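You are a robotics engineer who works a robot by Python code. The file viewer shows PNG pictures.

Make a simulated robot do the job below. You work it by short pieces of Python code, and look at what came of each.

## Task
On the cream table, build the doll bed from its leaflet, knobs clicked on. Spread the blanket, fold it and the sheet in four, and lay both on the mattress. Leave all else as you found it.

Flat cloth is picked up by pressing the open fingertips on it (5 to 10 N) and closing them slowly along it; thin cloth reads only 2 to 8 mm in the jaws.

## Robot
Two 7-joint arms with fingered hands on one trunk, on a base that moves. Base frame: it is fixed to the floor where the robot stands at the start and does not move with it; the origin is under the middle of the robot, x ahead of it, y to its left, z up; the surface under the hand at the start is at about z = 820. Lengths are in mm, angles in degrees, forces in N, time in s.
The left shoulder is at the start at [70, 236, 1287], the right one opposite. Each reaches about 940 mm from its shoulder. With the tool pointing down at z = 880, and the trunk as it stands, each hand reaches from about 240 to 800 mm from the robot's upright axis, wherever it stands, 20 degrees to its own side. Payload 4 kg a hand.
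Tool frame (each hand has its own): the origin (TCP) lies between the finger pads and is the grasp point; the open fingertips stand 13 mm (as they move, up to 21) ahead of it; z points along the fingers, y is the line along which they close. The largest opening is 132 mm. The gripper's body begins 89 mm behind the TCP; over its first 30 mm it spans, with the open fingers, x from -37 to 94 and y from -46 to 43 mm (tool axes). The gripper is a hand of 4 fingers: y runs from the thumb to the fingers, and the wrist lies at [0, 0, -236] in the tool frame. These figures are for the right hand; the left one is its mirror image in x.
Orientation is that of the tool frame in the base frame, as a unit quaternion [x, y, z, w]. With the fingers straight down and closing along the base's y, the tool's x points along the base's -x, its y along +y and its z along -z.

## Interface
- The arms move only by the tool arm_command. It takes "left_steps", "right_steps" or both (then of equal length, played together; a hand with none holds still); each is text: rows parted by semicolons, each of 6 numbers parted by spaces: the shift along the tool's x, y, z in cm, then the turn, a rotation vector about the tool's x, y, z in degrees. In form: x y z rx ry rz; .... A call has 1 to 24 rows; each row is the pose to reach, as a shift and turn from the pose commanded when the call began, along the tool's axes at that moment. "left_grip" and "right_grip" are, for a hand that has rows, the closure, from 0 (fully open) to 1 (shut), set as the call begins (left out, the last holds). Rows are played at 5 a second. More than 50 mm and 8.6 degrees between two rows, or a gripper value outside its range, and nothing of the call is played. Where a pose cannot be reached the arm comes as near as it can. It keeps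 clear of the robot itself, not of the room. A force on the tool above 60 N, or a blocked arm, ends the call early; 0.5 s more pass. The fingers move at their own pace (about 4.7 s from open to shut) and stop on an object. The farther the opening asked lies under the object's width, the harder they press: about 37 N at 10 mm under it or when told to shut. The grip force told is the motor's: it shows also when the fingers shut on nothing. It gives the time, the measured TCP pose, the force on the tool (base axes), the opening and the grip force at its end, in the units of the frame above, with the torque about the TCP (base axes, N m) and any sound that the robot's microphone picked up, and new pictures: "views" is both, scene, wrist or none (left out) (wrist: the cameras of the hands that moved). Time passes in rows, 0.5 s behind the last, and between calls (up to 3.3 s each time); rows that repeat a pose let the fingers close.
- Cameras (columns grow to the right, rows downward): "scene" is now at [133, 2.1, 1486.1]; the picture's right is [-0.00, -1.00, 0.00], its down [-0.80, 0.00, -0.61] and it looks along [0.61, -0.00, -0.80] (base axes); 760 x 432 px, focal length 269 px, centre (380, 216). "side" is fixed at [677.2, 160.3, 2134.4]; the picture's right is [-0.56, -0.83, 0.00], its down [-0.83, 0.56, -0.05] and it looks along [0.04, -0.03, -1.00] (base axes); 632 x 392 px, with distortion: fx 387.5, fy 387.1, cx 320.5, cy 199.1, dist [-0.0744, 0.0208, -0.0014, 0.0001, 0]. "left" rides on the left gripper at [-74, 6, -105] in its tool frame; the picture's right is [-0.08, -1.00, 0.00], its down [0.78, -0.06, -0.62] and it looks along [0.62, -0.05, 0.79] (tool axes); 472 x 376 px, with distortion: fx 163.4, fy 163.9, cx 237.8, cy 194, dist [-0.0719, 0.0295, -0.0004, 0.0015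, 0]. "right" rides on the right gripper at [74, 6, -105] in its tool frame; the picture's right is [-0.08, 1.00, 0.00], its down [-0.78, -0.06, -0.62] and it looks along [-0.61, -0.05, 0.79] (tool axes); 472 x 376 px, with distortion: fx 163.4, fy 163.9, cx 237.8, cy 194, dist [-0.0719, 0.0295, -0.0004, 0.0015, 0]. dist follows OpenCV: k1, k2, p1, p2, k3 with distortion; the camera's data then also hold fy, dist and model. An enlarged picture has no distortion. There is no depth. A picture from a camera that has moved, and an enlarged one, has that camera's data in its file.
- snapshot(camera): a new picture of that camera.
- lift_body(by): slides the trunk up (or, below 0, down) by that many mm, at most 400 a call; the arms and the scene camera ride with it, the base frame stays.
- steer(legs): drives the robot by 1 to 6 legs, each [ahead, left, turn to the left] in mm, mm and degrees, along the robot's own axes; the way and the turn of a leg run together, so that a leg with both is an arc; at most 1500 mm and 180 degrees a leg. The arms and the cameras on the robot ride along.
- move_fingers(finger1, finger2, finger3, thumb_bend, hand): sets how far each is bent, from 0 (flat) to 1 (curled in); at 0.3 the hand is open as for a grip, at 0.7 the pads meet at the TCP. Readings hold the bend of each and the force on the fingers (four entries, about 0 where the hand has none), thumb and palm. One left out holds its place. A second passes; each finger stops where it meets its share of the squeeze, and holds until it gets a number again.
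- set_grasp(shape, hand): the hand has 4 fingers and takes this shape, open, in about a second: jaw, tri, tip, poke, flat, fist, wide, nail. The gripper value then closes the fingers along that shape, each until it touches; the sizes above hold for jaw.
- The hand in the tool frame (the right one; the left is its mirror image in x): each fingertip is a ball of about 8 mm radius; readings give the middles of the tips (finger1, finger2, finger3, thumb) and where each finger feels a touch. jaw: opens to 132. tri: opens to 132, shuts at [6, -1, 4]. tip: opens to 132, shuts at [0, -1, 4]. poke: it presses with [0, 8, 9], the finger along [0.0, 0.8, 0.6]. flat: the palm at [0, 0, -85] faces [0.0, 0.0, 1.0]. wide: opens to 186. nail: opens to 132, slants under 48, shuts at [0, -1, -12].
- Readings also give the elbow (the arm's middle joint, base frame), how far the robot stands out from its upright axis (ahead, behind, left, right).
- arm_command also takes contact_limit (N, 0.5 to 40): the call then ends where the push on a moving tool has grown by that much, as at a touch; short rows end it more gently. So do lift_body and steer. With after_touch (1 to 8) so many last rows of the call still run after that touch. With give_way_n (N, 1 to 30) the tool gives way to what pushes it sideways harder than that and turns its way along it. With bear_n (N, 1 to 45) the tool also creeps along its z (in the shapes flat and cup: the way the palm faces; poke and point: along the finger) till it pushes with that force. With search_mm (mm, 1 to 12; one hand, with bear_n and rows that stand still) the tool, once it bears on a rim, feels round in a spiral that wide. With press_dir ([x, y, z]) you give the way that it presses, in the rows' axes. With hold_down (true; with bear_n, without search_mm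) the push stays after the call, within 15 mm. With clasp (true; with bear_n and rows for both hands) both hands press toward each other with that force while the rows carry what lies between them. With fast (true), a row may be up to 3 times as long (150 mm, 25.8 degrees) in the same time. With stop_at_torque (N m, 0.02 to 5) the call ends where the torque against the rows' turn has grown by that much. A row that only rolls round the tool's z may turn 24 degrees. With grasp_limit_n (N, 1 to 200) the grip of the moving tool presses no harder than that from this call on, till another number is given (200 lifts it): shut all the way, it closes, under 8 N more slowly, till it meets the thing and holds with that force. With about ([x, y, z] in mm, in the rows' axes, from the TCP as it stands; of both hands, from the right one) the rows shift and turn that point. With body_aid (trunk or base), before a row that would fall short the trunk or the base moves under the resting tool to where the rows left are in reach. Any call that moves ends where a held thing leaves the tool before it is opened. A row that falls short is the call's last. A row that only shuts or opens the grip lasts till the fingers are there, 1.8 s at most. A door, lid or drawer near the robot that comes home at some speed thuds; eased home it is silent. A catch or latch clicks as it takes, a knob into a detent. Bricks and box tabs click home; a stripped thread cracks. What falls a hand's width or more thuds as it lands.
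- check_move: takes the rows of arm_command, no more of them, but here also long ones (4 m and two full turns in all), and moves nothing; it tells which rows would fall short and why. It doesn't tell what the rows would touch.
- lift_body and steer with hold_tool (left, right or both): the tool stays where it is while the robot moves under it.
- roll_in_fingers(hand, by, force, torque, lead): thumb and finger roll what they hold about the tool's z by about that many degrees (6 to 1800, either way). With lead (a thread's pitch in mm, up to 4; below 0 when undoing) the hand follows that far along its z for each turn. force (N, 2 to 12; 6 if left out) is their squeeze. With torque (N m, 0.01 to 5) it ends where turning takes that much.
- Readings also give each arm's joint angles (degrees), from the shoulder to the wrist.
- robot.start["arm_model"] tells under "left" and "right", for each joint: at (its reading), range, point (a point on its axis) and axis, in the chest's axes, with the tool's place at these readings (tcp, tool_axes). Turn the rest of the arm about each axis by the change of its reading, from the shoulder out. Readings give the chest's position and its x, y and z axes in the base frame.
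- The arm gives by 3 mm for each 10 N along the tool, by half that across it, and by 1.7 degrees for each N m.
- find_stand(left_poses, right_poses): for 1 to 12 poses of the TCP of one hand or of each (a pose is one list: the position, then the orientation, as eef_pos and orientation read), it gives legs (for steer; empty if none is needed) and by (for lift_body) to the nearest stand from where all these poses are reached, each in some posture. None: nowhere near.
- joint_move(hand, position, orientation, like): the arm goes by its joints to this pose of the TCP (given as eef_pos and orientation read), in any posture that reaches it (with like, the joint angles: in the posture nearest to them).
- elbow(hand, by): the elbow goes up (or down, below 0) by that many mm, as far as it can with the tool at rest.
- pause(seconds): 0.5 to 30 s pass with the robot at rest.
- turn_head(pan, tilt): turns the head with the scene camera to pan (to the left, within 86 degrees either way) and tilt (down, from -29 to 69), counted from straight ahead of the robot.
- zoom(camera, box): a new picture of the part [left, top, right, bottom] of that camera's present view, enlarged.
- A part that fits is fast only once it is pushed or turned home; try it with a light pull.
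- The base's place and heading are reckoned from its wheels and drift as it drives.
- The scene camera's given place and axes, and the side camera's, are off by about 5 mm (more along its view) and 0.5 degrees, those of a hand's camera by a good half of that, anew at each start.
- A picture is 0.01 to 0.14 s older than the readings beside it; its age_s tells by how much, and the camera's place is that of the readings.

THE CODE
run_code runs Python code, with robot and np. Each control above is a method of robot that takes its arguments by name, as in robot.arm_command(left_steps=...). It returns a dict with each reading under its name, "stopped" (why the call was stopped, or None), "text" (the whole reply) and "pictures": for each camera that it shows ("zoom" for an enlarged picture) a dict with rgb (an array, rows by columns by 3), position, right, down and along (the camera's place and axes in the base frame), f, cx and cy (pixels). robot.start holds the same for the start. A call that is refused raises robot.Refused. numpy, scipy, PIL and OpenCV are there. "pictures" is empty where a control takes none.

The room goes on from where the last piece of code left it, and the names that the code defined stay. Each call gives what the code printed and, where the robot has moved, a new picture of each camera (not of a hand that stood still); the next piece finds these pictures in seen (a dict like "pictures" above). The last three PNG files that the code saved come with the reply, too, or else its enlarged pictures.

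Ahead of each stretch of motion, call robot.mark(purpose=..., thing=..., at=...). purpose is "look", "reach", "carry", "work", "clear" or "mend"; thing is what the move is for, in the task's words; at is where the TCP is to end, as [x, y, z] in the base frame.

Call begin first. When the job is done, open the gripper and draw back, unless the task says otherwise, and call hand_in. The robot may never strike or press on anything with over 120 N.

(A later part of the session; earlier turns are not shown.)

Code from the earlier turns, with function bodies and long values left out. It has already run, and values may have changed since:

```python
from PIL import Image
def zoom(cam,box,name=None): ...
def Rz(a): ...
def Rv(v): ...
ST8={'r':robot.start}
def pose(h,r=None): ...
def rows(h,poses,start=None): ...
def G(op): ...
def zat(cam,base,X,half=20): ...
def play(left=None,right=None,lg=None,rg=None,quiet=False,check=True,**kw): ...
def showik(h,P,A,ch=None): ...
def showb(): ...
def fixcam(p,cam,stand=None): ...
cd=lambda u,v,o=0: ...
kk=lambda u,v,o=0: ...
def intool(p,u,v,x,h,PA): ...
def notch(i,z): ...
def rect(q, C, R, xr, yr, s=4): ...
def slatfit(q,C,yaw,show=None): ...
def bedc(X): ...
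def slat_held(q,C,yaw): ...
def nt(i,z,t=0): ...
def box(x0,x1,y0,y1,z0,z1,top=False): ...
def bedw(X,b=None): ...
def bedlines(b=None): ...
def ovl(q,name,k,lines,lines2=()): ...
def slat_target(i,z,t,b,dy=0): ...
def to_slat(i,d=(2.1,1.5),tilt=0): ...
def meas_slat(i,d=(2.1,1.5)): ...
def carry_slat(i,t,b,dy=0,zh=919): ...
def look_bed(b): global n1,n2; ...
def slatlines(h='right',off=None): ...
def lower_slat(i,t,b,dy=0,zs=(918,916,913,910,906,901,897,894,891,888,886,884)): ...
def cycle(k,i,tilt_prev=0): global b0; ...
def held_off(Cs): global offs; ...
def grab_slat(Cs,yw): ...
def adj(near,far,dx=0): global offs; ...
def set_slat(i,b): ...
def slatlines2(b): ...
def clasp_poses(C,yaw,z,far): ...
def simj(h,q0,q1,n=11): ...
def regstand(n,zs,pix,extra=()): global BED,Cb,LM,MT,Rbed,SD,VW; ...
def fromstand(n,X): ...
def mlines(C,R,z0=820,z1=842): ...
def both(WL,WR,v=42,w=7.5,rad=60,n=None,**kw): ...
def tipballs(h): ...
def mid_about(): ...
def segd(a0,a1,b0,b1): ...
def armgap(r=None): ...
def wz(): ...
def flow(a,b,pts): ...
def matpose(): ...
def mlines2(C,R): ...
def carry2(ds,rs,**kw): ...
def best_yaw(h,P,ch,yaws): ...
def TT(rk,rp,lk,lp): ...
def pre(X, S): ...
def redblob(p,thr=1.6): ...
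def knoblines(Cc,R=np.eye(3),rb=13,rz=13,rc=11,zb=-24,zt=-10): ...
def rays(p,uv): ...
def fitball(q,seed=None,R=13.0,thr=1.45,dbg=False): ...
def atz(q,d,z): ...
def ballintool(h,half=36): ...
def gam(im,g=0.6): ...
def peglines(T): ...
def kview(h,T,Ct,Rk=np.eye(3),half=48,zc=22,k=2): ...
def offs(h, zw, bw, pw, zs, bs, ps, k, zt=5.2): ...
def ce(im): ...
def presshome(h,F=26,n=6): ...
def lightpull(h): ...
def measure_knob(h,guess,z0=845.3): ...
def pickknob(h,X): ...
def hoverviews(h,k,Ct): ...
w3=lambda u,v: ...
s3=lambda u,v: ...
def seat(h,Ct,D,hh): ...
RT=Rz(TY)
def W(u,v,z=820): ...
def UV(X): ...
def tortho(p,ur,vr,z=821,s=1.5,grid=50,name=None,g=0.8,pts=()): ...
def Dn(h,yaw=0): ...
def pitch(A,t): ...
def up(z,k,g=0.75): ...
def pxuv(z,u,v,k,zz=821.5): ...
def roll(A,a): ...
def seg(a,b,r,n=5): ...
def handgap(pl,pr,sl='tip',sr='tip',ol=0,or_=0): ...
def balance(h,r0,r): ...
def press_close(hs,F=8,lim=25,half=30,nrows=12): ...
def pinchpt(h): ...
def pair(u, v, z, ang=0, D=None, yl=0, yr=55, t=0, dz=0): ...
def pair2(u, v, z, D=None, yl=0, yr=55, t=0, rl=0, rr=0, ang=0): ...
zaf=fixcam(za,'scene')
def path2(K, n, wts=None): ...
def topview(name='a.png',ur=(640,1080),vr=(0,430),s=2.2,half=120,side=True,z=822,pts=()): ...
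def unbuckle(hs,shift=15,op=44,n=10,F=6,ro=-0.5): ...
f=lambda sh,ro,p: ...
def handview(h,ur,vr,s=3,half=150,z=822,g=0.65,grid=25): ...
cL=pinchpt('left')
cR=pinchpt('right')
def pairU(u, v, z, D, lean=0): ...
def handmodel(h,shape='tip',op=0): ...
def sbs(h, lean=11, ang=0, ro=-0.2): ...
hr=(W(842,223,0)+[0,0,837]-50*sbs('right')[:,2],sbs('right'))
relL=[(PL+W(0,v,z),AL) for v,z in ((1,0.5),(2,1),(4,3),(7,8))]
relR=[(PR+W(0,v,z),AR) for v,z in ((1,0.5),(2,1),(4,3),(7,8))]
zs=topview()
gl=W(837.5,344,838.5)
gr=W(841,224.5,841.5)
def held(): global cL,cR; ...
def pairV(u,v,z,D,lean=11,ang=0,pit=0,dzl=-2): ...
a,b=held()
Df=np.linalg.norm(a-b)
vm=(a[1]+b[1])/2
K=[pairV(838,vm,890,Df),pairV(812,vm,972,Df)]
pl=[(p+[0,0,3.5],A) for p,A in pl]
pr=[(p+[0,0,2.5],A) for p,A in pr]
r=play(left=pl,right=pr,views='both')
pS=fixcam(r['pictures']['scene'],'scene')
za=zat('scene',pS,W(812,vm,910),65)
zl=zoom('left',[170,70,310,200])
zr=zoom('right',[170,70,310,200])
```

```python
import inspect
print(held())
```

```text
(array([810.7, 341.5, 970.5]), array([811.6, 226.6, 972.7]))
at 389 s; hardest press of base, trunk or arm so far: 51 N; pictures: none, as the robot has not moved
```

```python
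pS=fixcam(robot.snapshot(camera='scene')['pictures']['scene'],'scene')
z1=zat('scene',pS,W(812,283,900),75)
pD=fixcam(robot.snapshot(camera='side')['pictures']['side'],'side',0)
z2=zat('side',pD,W(812,283,900),70)
print(z1['rgb'].shape,z2['rgb'].shape)
Image.fromarray(z1['rgb']).save('a.png');Image.fromarray(z2['rgb']).save('b.png')
pl_=robot.snapshot(camera='left')['pictures']['left'];pr_=robot.snapshot(camera='right')['pictures']['right']
im=np.hstack([pl_['rgb'],pr_['rgb']])
Image.fromarray(im).resize((im.shape[1]*2,im.shape[0]*2),Image.LANCZOS).save('c.png')
```

```text
(432, 760, 3) (389, 632, 3)
at 389 s; hardest press of base, trunk or arm so far: 51 N; pictures: a.png, b.png, c.png
```

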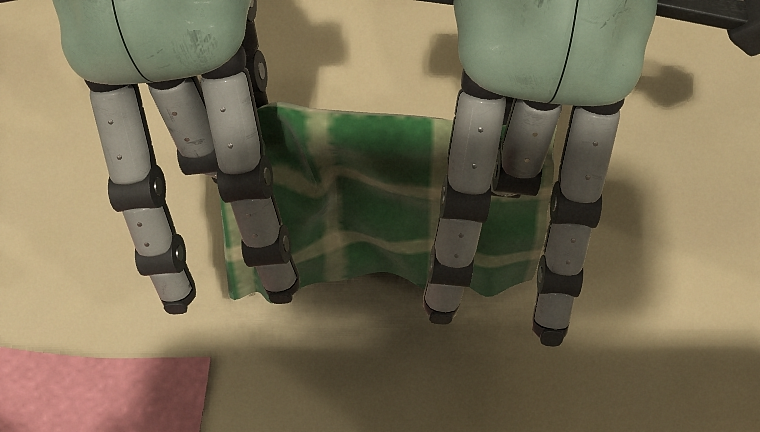

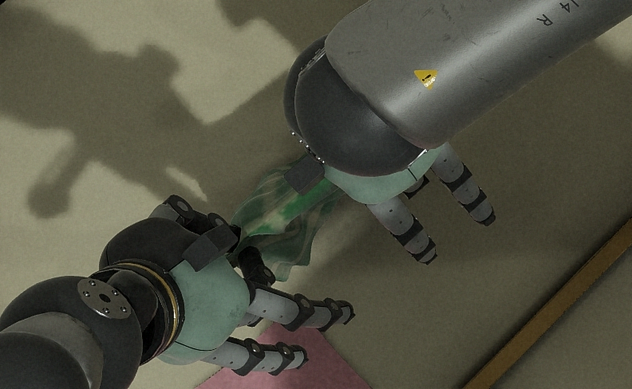

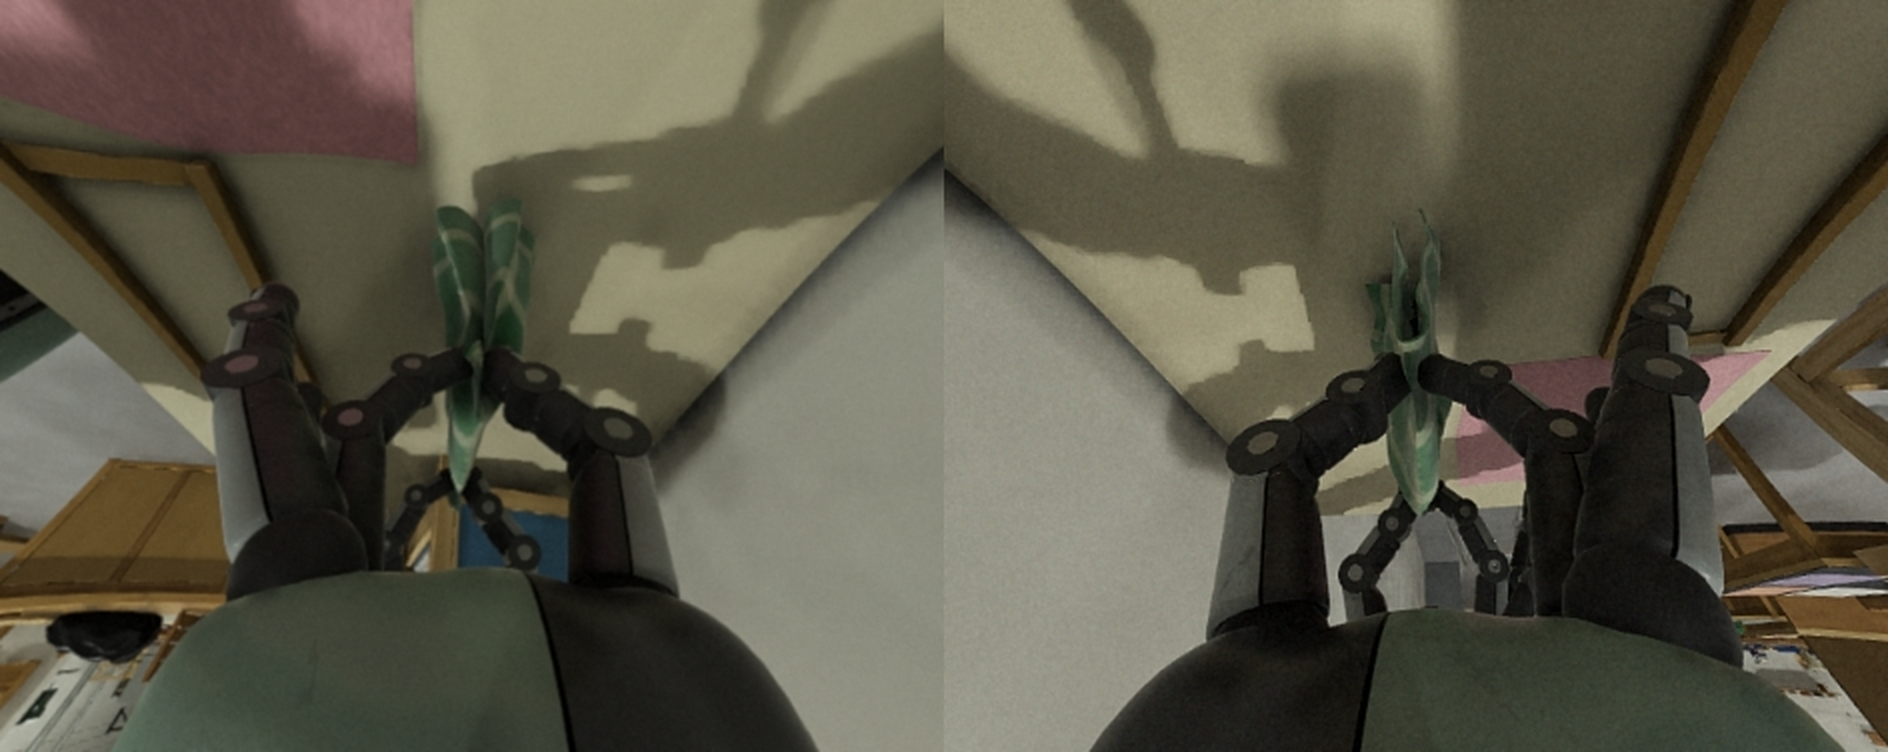

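```python
a=zoom('right',[175,90,295,190]);b=zoom('left',[180,90,300,190])
print(a['rgb'].shape)
Image.fromarray(np.hstack([up(b,2,0.6),up(a,2,0.6)])).save('a.png')
```

```text
(376, 472, 3)
at 389 s; hardest press of base, trunk or arm so far: 51 N; pictures: a.png
```

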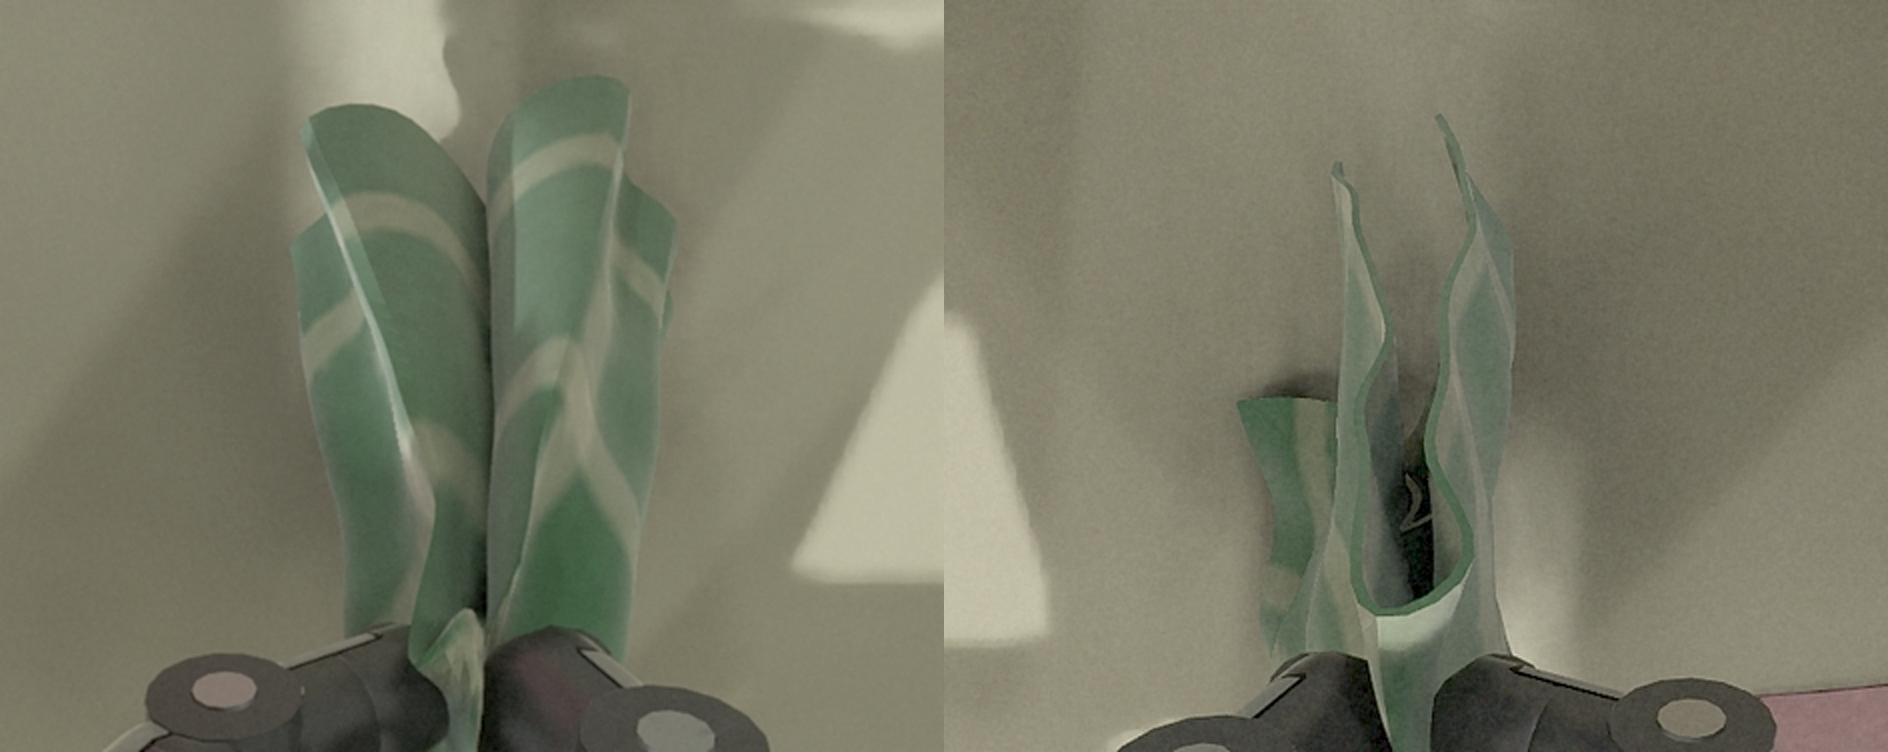

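```python
r=ST8['r']
for k in r:
    if k not in('text','pictures'): print(k,r[k])
for h in('left','right'):
    t=np.array(r[h+'_fingertips']);print(h,np.linalg.norm(t[1]-t[3]))
```

```text
stopped None
time_s 387.8
left_eef_pos [737.1, 480.2, 974.1]
left_orientation [0.766, -0.636, 0.071, 0.061]
left_contact_force [-0.1, -0.2, -0.1]
left_ft_torque [0.03, -0.01, 0.0]
left_finger_gap 1.4
left_grasp_force 24.5
left_shape tip
left_bend [0.26, 0.7, 0.26, 0.7]
left_finger forces [0.0, 0.1, 0.0, 0.0, 0.0, 0.0]
left_fingertips [[-22.8, 78.0, 3.9], [0.1, 8.9, 4.5], [23.3, 78.0, 4.2], [-0.3, -9.4, 2.8]]
left_joint angles [110.9, 35.9, -118.1, 118.1, -58.0, 9.5, -8.7]
left_elbow [576.1, 759.0, 1382.1]
right_eef_pos [754.4, 365.9, 974.4]
right_orientation [0.764, -0.638, -0.073, -0.06]
right_contact_force [0.6, -0.2, -1.2]
right_ft_torque [0.09, 0.12, 0.01]
right_finger_gap 11.3
right_grasp_force 24.6
right_shape tip
right_bend [0.18, 0.72, 0.27, 0.66]
right_finger forces [0.0, 0.0, 0.0, 0.0, 0.0, 0.0]
right_fingertips [[22.9, 84.4, 1.9], [0.3, 4.7, 2.1], [-22.7, 78.4, 3.5], [0.2, -13.4, 1.2]]
right_joint angles [112.9, 17.1, -119.4, 112.1, -50.4, 11.4, 4.8]
right_elbow [741.9, 49.1, 1408.0]
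left joints allow a turn about the tool's z of [170.0, -180.0]
right joints allow a turn about the tool's z of [170.0, -190.0]
trunk travel left (down, up) [-769.0, 171.0]
robot x, y, heading [302.5, 288.3, 10.1]
stands out [520.0, 290.0, 500.0, 380.0]
chest position [307.9, 287.9, 1289.0]
chest axes [[0.9837, 0.1796, -0.0036], [-0.1797, 0.9837, -0.0006], [0.0034, 0.0012, 1.0]]
head pan, tilt [-0.2, 52.4]
hardest press of base, trunk or arm so far 51 N
left 18.383144453547658
right 18.122637777100774
at 389 s; hardest press of base, trunk or arm so far: 51 N; pictures: none, as the robot has not moved
```

```python
import os,time,glob
fs=sorted(glob.glob('*.png'),key=os.path.getmtime)
print([(f,int(time.time()-os.path.getmtime(f))) for f in fs[-15:]])
g=globals()
for k,v in list(g.items()):
    if isinstance(v,dict) and 'time_s' in v: print('res',k,v['time_s'],list(v.get('pictures',{}).keys()))
    elif isinstance(v,dict) and 'rgb' in v: print('pic',k,v['rgb'].shape,np.round(v['position']),end='; ')
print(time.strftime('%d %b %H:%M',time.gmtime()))
```

```text
[('b.png', 122), ('c.png', 120), ('a.png', 110)]
pic zA (389, 632, 3) [ 677.  160. 2134.]; pic zB (389, 632, 3) [ 677.  160. 2134.]; pic zC (432, 760, 3) [ 133.    2. 1486.]; pic S0 (432, 760, 3) [ 133.    2. 1486.]; pic D0 (392, 632, 3) [ 677.  160. 2134.]; pic z1 (432, 760, 3) [ 435.  310. 1489.]; pic z2 (389, 632, 3) [ 677.  160. 2134.]; pic z3 (432, 760, 3) [ 133.    2. 1486.]; res r 387.8 ['scene', 'right', 'left']
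pic zr (376, 472, 3) [ 765.  273. 1064.]; pic zl (376, 472, 3) [ 716.  569. 1063.]; pic zs (432, 760, 3) [ 424.  310. 1498.]; pic pA (389, 632, 3) [ 677.  160. 2134.]; pic pB (432, 760, 3) [ 133.    2. 1486.]; pic pC (376, 472, 3) [ 486.   33. 1216.]; pic t2 (376, 472, 3) [ 815.  177. 1192.]; pic a (376, 472, 3) [ 765.  273. 1064.]; pic b (376, 472, 3) [ 716.  569. 1063.]; pic p1 (389, 632, 3) [ 677.  160. 2134.]; pic p2 (389, 632, 3) [ 677.  160. 2134.]; pic p3 (432, 760, 3) [ 133.    2. 1486.]; pic p4 (389, 632, 3) [ 677.  160. 2134.]; pic p5 (389, 632, 3) [ 677.  160. 2134.]; pic p6 (376, 472, 3) [ 486.   33. 1216.]; pic q (389, 632, 3) [ 681.  168. 2132.]; pic m1 (432, 760, 3) [ 133.    2. 1486.]; pic m2 (389, 632, 3) [ 677.  160. 2134.]; pic m3 (432, 760, 3) [ 133.    2. 1486.]; pic s1 (389, 632, 3) [ 677.  160. 2134.]; pic s2 (432, 760, 3) [ 133.    2. 1486.]; pic pb (389, 632, 3) [ 677.  160. 2134.]; pic R1 (376, 472, 3) [ 809.   58. 1331.]; pic S1 (432, 760, 3) [ 457.   26. 1601.]; pic L1 (376, 472, 3) [ 889.  428. 1247.]; pic zl1 (376, 472, 3) [ 889.  428. 1247.]; pic S2 (432, 760, 3) [ 466.  129. 1656.]; pic R2 (376, 472, 3) [ 585. -514. 1121.]; pic zb1 (432, 760, 3) [ 415.  495. 1488.]; pic zb2 (389, 632, 3) [ 677.  160. 2134.]; pic q1 (376, 472, 3) [ 584. -516. 1120.]; pic q2 (376, 472, 3) [ 584. -516. 1120.]; pic zt (389, 632, 3) [ 677.  160. 2134.]; pic R3 (376, 472, 3) [ 583. -521. 1043.]; pic zb3 (376, 472, 3) [ 637.  836. 1117.]; pic h1 (432, 760, 3) [ 467.  131. 1655.]; pic h2 (376, 472, 3) [ 821.  102. 1240.]; pic h3 (376, 472, 3) [ 822.  115. 1249.]; pic h4 (376, 472, 3) [ 963.  452. 1303.]; pic h5 (389, 632, 3) [ 677.  160. 2134.]; pic qs (432, 760, 3) [ 457.  134. 1663.]; pic qd_ (389, 632, 3) [ 680.  158. 2132.]; pic ql (376, 472, 3) [ 928.  339. 1190.];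 pic qr (376, 472, 3) [ 776.  331. 1185.]; pic qr2 (376, 472, 3) [ 822.  114. 1248.]; pic f3 (376, 472, 3) [ 793. -240. 1144.]; pic qS (432, 760, 3) [ 457.  131. 1662.]; pic qD (392, 632, 3) [ 680.  158. 2132.]; pic g1 (432, 760, 3) [ 467.  128. 1655.]; pic g2 (432, 760, 3) [ 467.  128. 1655.]; pic g3 (389, 632, 3) [ 677.  160. 2134.]; pic g4 (389, 632, 3) [ 677.  160. 2134.]; pic g5 (376, 472, 3) [ 793. -240. 1144.]; pic g6 (376, 472, 3) [ 793. -240. 1144.]; pic a1 (432, 760, 3) [ 457.  131. 1662.]; pic a2 (432, 760, 3) [ 457.  131. 1662.]; pic a3 (389, 632, 3) [ 680.  158. 2132.]; pic a4 (389, 632, 3) [ 680.  158. 2132.]; pic w5 (376, 472, 3) [ 792. -241. 1143.]; pic w6 (376, 472, 3) [ 792. -241. 1143.]; pic S3 (432, 760, 3) [ 418.  378. 1654.]; pic e1 (432, 760, 3) [ 500.  305. 1651.]; pic e2 (432, 760, 3) [ 407.  373. 1659.]; pic e3 (432, 760, 3) [ 418.  378. 1654.]; pic e4 (376, 472, 3) [ 771.  851. 1302.]; pic e5 (376, 472, 3) [ 827.  151. 1201.]; pic e6 (376, 472, 3) [ 771.  851. 1302.]; pic qq (389, 632, 3) [ 680.  163. 2133.]; pic w1 (376, 472, 3) [429. 413. 990.]; pic w2 (376, 472, 3) [431. 417. 951.]; pic qa (389, 632, 3) [ 680.  163. 2133.]; pic qb (432, 760, 3) [ 127.   -0. 1494.]; pic d3 (389, 632, 3) [ 677.  160. 2134.]; pic n1 (376, 472, 3) [818.  22. 997.]; pic n2 (376, 472, 3) [818.  22. 997.]; pic n3 (432, 760, 3) [ 407.  372. 1663.]; pic n4 (376, 472, 3) [ 803. -137. 1022.]; pic n5 (376, 472, 3) [ 803. -137. 1022.]; pic n6 (376, 472, 3) [ 803. -137. 1022.]; pic d1 (389, 632, 3) [ 680.  163. 2133.]; pic d2 (389, 632, 3) [ 680.  163. 2133.]; pic qs_ (432, 760, 3) [ 408.  373. 1659.]; pic S4 (432, 760, 3) [ 500.  305. 1651.]; pic t1 (376, 472, 3) [ 882.  458. 1225.]; pic A2 (376, 472, 3) [ 776.  331. 1185.]; pic sA (432, 760, 3) [ 489.  304. 1659.]; pic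 B1 (376, 472, 3) [ 929.  339. 1190.]; pic B2 (376, 472, 3) [ 776.  331. 1185.]; pic sB (432, 760, 3) [ 516. -120. 1659.]; pic S5 (432, 760, 3) [ 527. -122. 1651.]; pic dB (389, 632, 3) [ 681.  164. 2133.]; pic pR (376, 472, 3) [ 885.  223. 1243.]; pic pS (432, 760, 3) [ 423.  310. 1497.]; pic zb (376, 472, 3) [ 637.  836. 1117.]; pic zbf (376, 472, 3) [ 633.  835. 1122.]; pic zc (389, 632, 3) [ 677.  160. 2134.]; pic pL (376, 472, 3) [726. 784. 989.]; pic za (432, 760, 3) [ 435.  310. 1489.]; pic zd (376, 472, 3) [641. 723. 998.]; pic zr2 (376, 472, 3) [ 759. -145. 1116.]; pic zl2 (376, 472, 3) [ 707.  117. 1170.]; pic zl3 (376, 472, 3) [ 708.  114. 1168.]; pic zw (376, 472, 3) [ 944.   75. 1204.]; pic zw2 (376, 472, 3) [ 919. -249. 1115.]; pic zbl (376, 472, 3) [ 676.  616. 1116.]; pic zsd (389, 632, 3) [ 681.  168. 2132.]; pic zb1f (432, 760, 3) [ 404.  493. 1496.]; pic zaf (432, 760, 3) [ 424.  310. 1497.]; res r0 347.9 ['right', 'left']
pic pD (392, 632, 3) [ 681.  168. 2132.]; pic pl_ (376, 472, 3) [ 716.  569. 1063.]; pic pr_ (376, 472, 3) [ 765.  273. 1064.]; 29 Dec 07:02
at 389 s; hardest press of base, trunk or arm so far: 51 N; pictures: none, as the robot has not moved
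```

```python
a=zoom('right',[205,115,265,185])
Image.fromarray(up(a,2.2,0.45)).save('a.png')
Image.fromarray(np.hstack([tortho(zs,(640,1000),(150,420),z=824,s=2.6),tortho(zaf,(640,1000),(150,420),z=824,s=2.6)])).save('b.png')
pS=fixcam(robot.snapshot(camera='scene')['pictures']['scene'],'scene')
z1=zat('scene',pS,W(812,283,880),45)
Image.fromarray(up(z1,2,0.6)).save('c.png')
```

```text
at 389 s; hardest press of base, trunk or arm so far: 51 N; pictures: a.png, b.png, c.png
```

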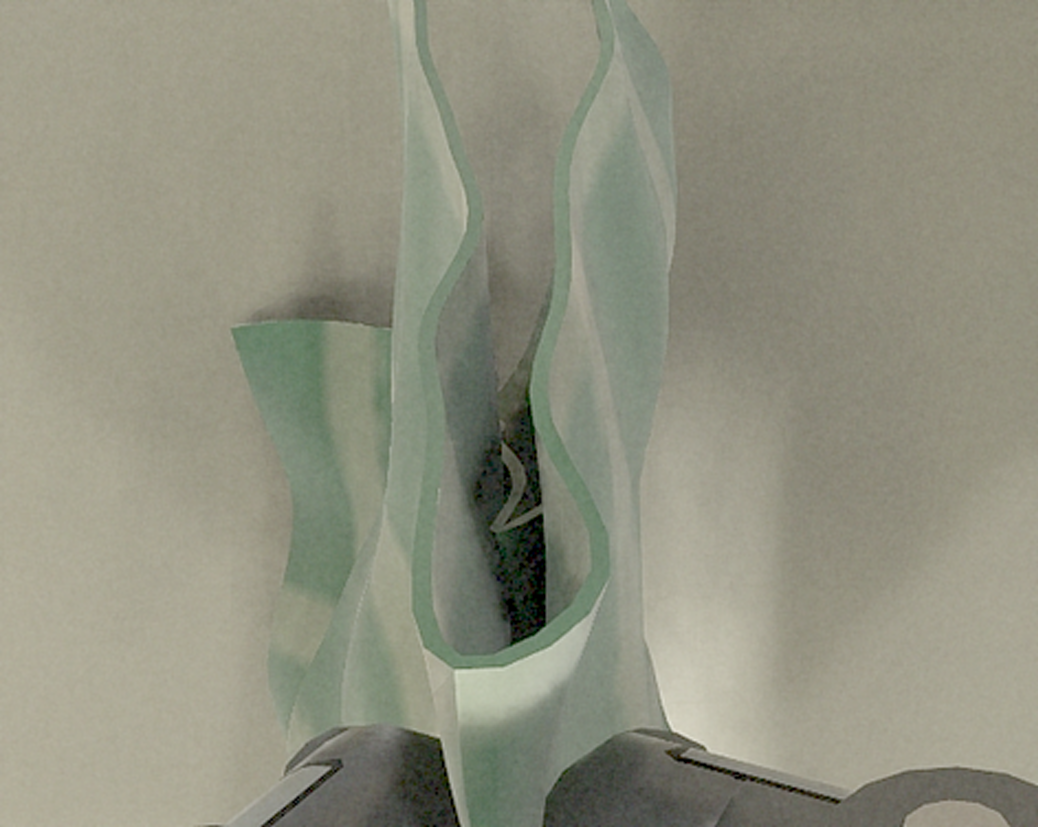

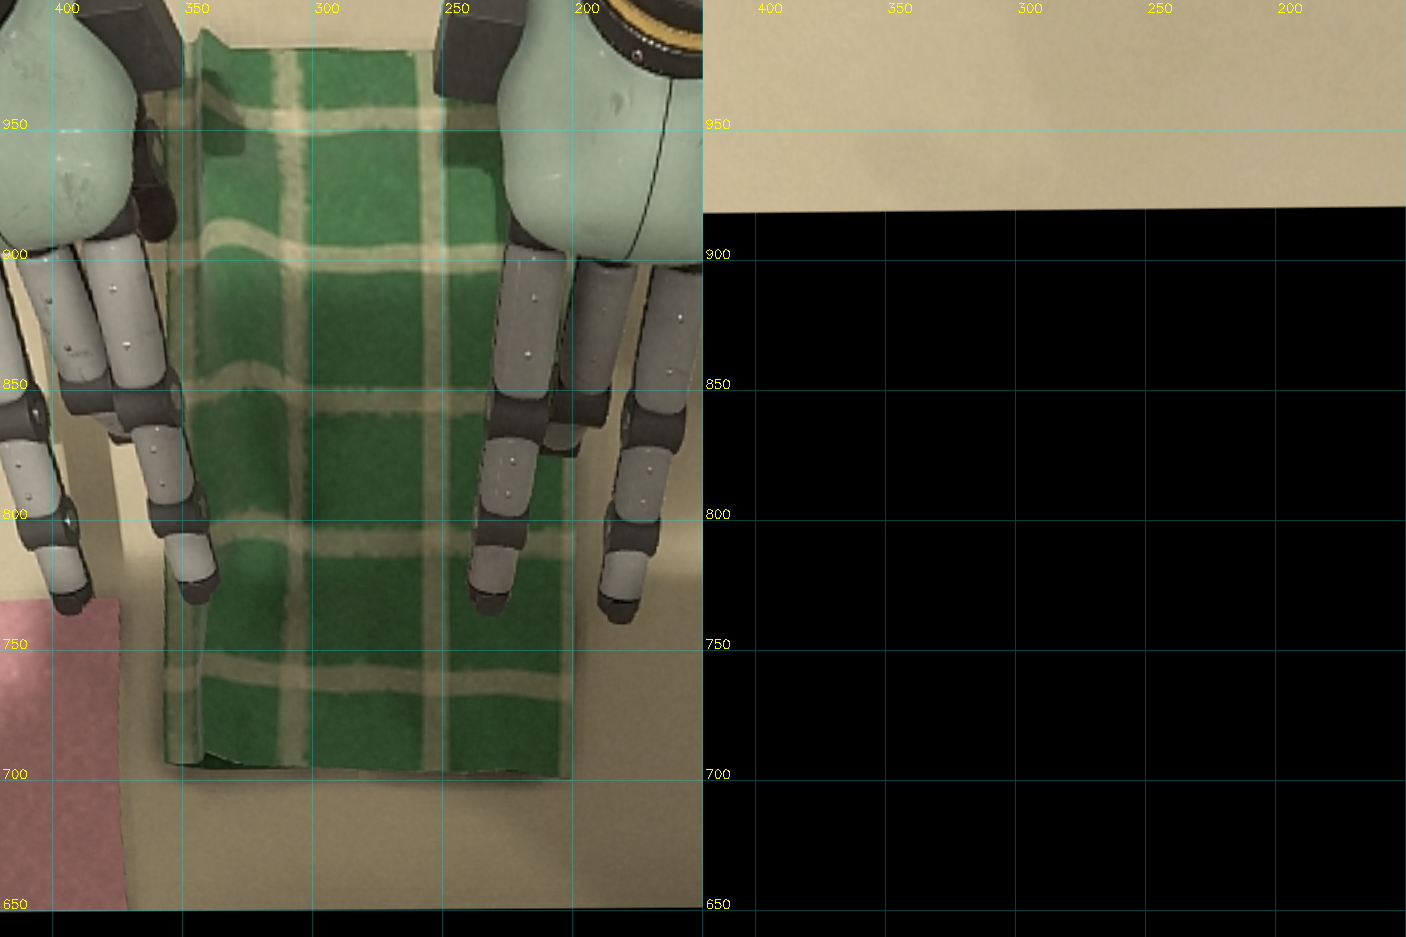

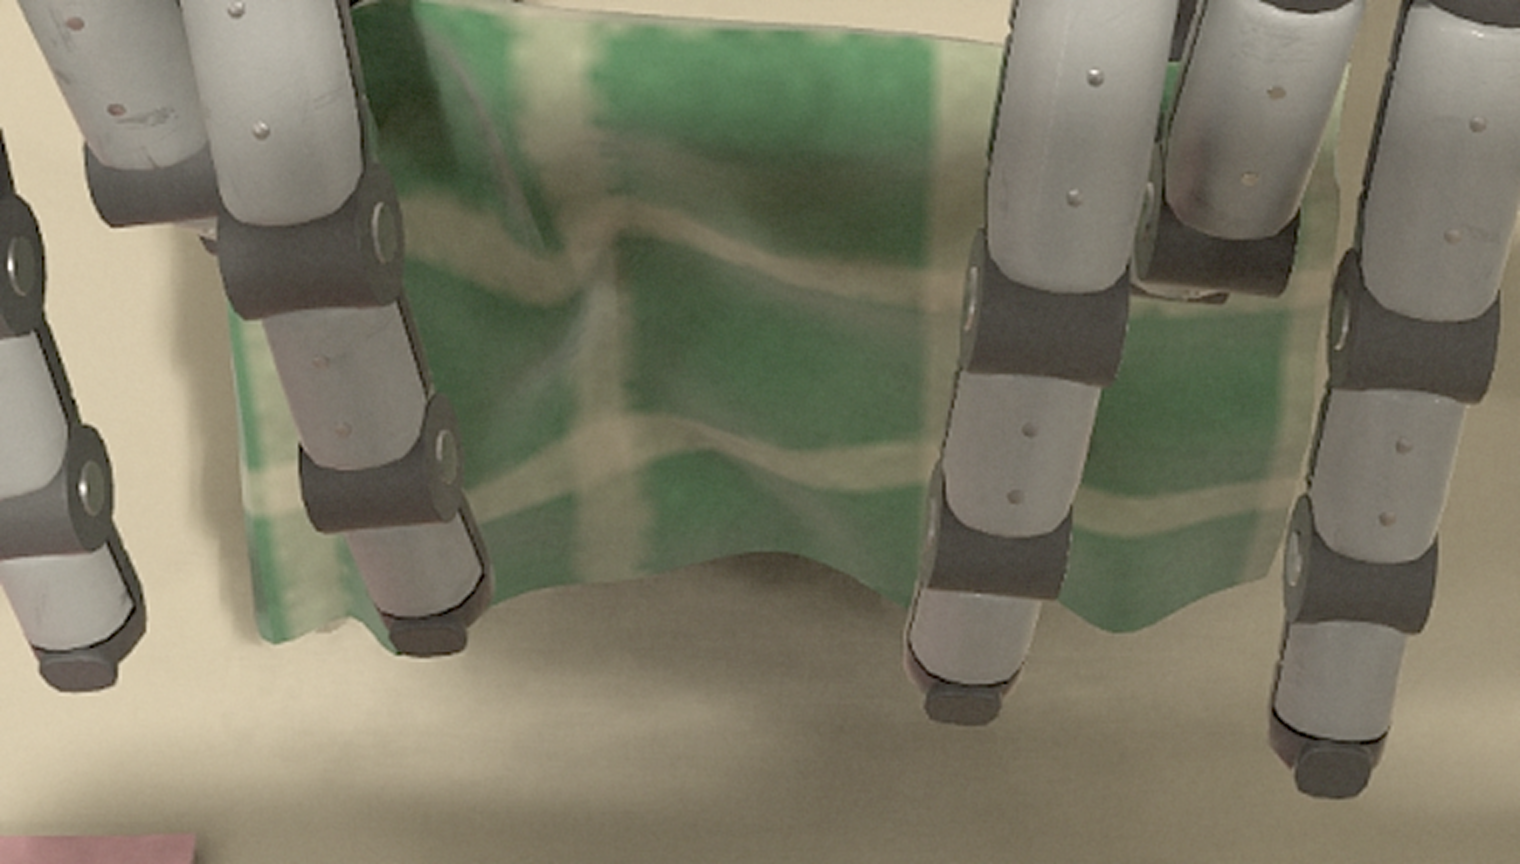

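```python
K=[pairV(u,vm,z,Df,pit=p) for (u,z,p) in ((775,990,0),(728,988,0),(710,966,0),(715,944,-2),(745,922,-6),(792,881,-11),(822,854,-14),(837,840,-15))]
pl,pr=path2(K,20)
print(min(handgap(a,b) for a,b in zip(pl,pr)))
print(robot.check_move(left_steps=rows('left',pl),right_steps=rows('right',pr))['text'][:600])
showik('right',W(722,232,840),Dn('right',180));showik('right',W(985,200,840),Dn('right',0));showik('left',W(722,200,840),Dn('left',0))
showik('right',W(985,300,1160),Dn('right',0));showik('left',W(722,300,1160),Dn('left',0))
```

```text
24
every row is in reach
left fingertips at the last pose, as now bent (base frame): [[685.0, 491.0, 853.0], [756.0, 481.0, 839.0], [695.0, 447.0, 862.0], [773.0, 484.0, 836.0]]
right fingertips at the last pose, as now bent (base frame): [[701.0, 335.0, 858.0], [774.0, 370.0, 842.0], [701.0, 381.0, 863.0], [791.0, 373.0, 837.0]]
right [670. 356. 840.]
    sw 18 84 best mg 25 [94, 2, -121, 109, -59, -5, -75] elb [754, 146, 1300]
right [934. 371. 840.]
    sw 135 156 best mg 16 [51, -7, -16, 42, 66, -99, -140] elb [688, 170, 1099]
    sw 159 159 best mg 13 [50, -10, -8, 42, -6, -93, -70] elb [679, 181, 1092]
    sw 162 168 best mg 12 [49, -11, -5, 42, -52, -94, -26] elb [676, 185, 1091]
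    sw -171 -165 best mg 1 [47, -22, 22, 42, 82, -59, -171] elb [650, 228, 1088]
    sw 9 84 best mg 18 [86, -5, -120, 42, -66, 18, 53] elb [740, 186, 1248]
left [675. 325. 840.]
    sw 18 87 best mg 24 [94, 1, -121, 107, -59, -5, 103] elb [676, 573, 1299]
right [ 916.  470. 1160.]
    none
left [ 657.  423. 1160.]
    sw 0 63 best mg 17 [153, 17, -123, 127, -43, 41, 110] elb [481, 633, 1586]
at 389 s; hardest press of base, trunk or arm so far: 51 N; pictures: scene, side
```

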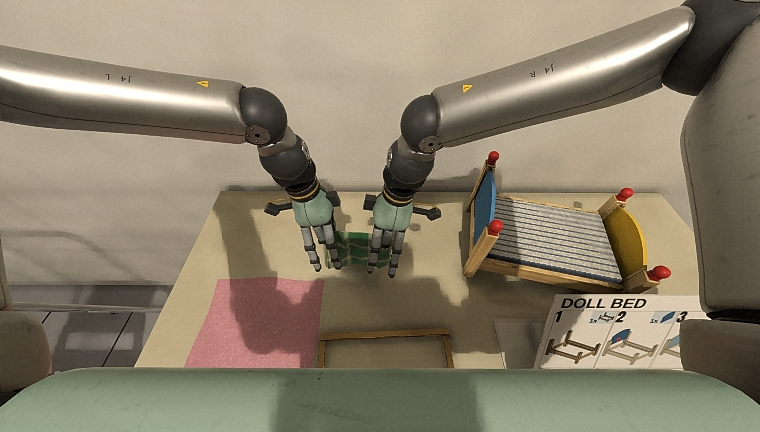

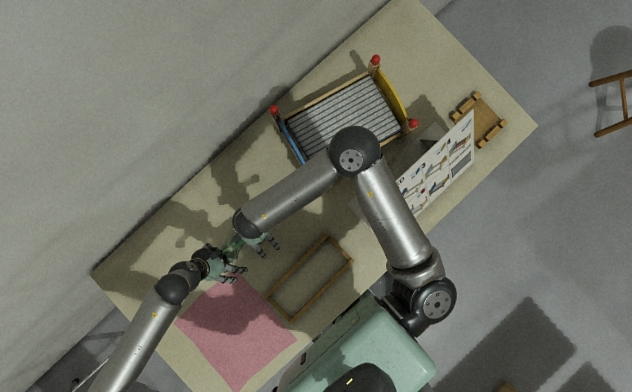

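```python
K=[pairV(u,vm,z,Df,pit=p) for (u,z,p) in ((820,948,-1),(850,923,-3),(895,880,-6),(924,853,-8),(938,841,-8))]
pl,pr=path2(K,12)
print(min(handgap(a,b) for a,b in zip(pl,pr)))
robot.mark(purpose='mend',thing='blanket',at=np.round(pr[-1][0]).tolist())
play(pl,pr,views='both')
print(held(),armgap())
topview('a.png',(720,1040),(120,440),s=2.8)
```

```text
24
left P [864.1 500.1 842.3] yaw 101.4 z-axis [-0.1, -0.214, -0.972] F [0.1, -0.5, 0.6] T [0.1, 0.02, -0.01] gap 1.4 grip 24.9 q [93, 17, -126, 70, -52, 27, -31] elb [652.1, 665.1, 1289.1]
right P [878.5 388.5 842.2] yaw 98.6 z-axis [-0.169, 0.169, -0.971] F [0.2, -0.3, -1.0] T [0.1, 0.1, 0.0] gap 11.3 grip 24.6 q [94, 3, -129, 65, -47, 30, -19] elb [756.9, 135.0, 1290.0]
t 391.6 stopped: None | left joints allow a turn about the tool's z of: [150.0, -220.0] | right joints allow a turn about the tool's z of: [220.0, -170.0] | hardest press of base, trunk or arm so far: 51 N
(array([939. , 338.9, 838.1]), array([937.5, 226.9, 839.9])) 151
at 392 s; hardest press of base, trunk or arm so far: 51 N; pictures: scene, right, left, side, a.png
```

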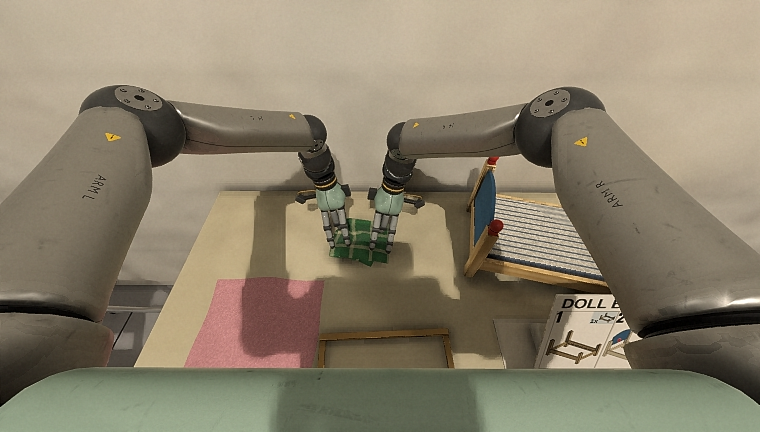

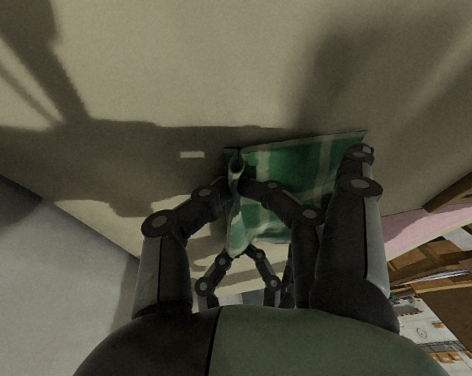

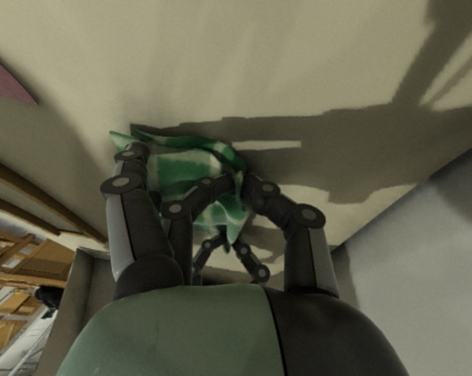

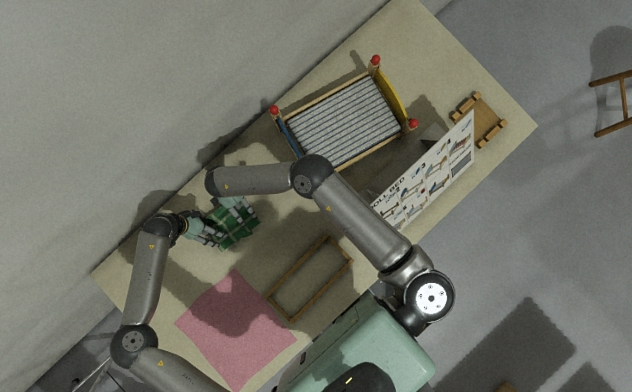

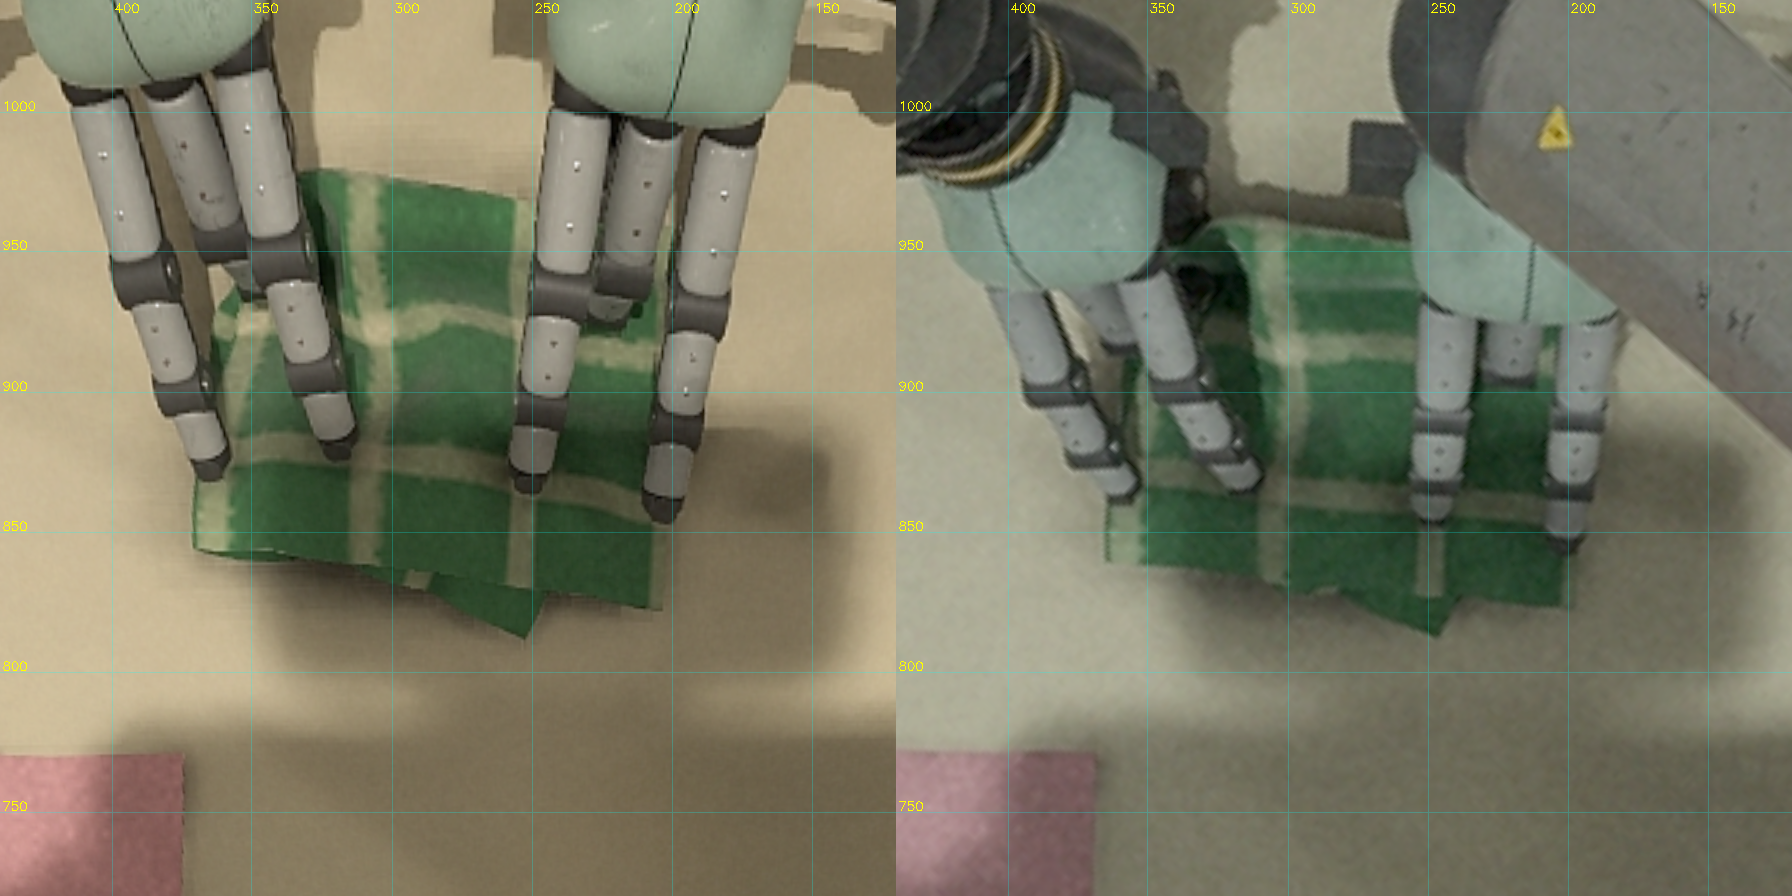

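```python
def offs(h,ds):
    P,A=pose(h);return [(P+RT@np.array(d,float),A) for d in ds]
ds=[(1,0,.5),(2,0,1),(4,0,3),(6,0,7),(8,0,14),(8,0,28),(4,0,48),(0,0,62)]
robot.mark(purpose='clear',thing='blanket',at=np.round(offs('right',ds)[-1][0]).tolist())
play(offs('left',ds),offs('right',ds),lg=G(38),rg=G(38),views='wrist')
topview('a.png',(720,1040),(120,440),s=2.8)
a=zoom('right',[170,80,390,260]);b=zoom('left',[80,80,300,260])
Image.fromarray(np.hstack([up(b,2,0.6),up(a,2,0.6)])).save('b.png')
```

```text
left P [863.6 500.2 904.2] yaw 101.5 z-axis [-0.101, -0.212, -0.972] F [0.4, -0.4, 0.4] T [0.08, 0.05, -0.02] gap 38.6 grip 0.1 q [100, 19, -124, 76, -56, 28, -30] elb [644.0, 677.9, 1328.1]
right P [877.5 388.  904.5] yaw 98.8 z-axis [-0.169, 0.169, -0.971] F [0.4, 0.1, -0.8] T [0.04, 0.11, 0.02] gap 38.6 grip 0.1 q [100, 6, -126, 71, -51, 31, -18] elb [756.9, 120.2, 1331.0]
t 394.5 stopped: None | left joints allow a turn about the tool's z of: [150.0, -210.0] | right joints allow a turn about the tool's z of: [210.0, -170.0] | hardest press of base, trunk or arm so far: 51 N
at 395 s; hardest press of base, trunk or arm so far: 51 N; pictures: scene, right, left, side, a.png, b.png
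```

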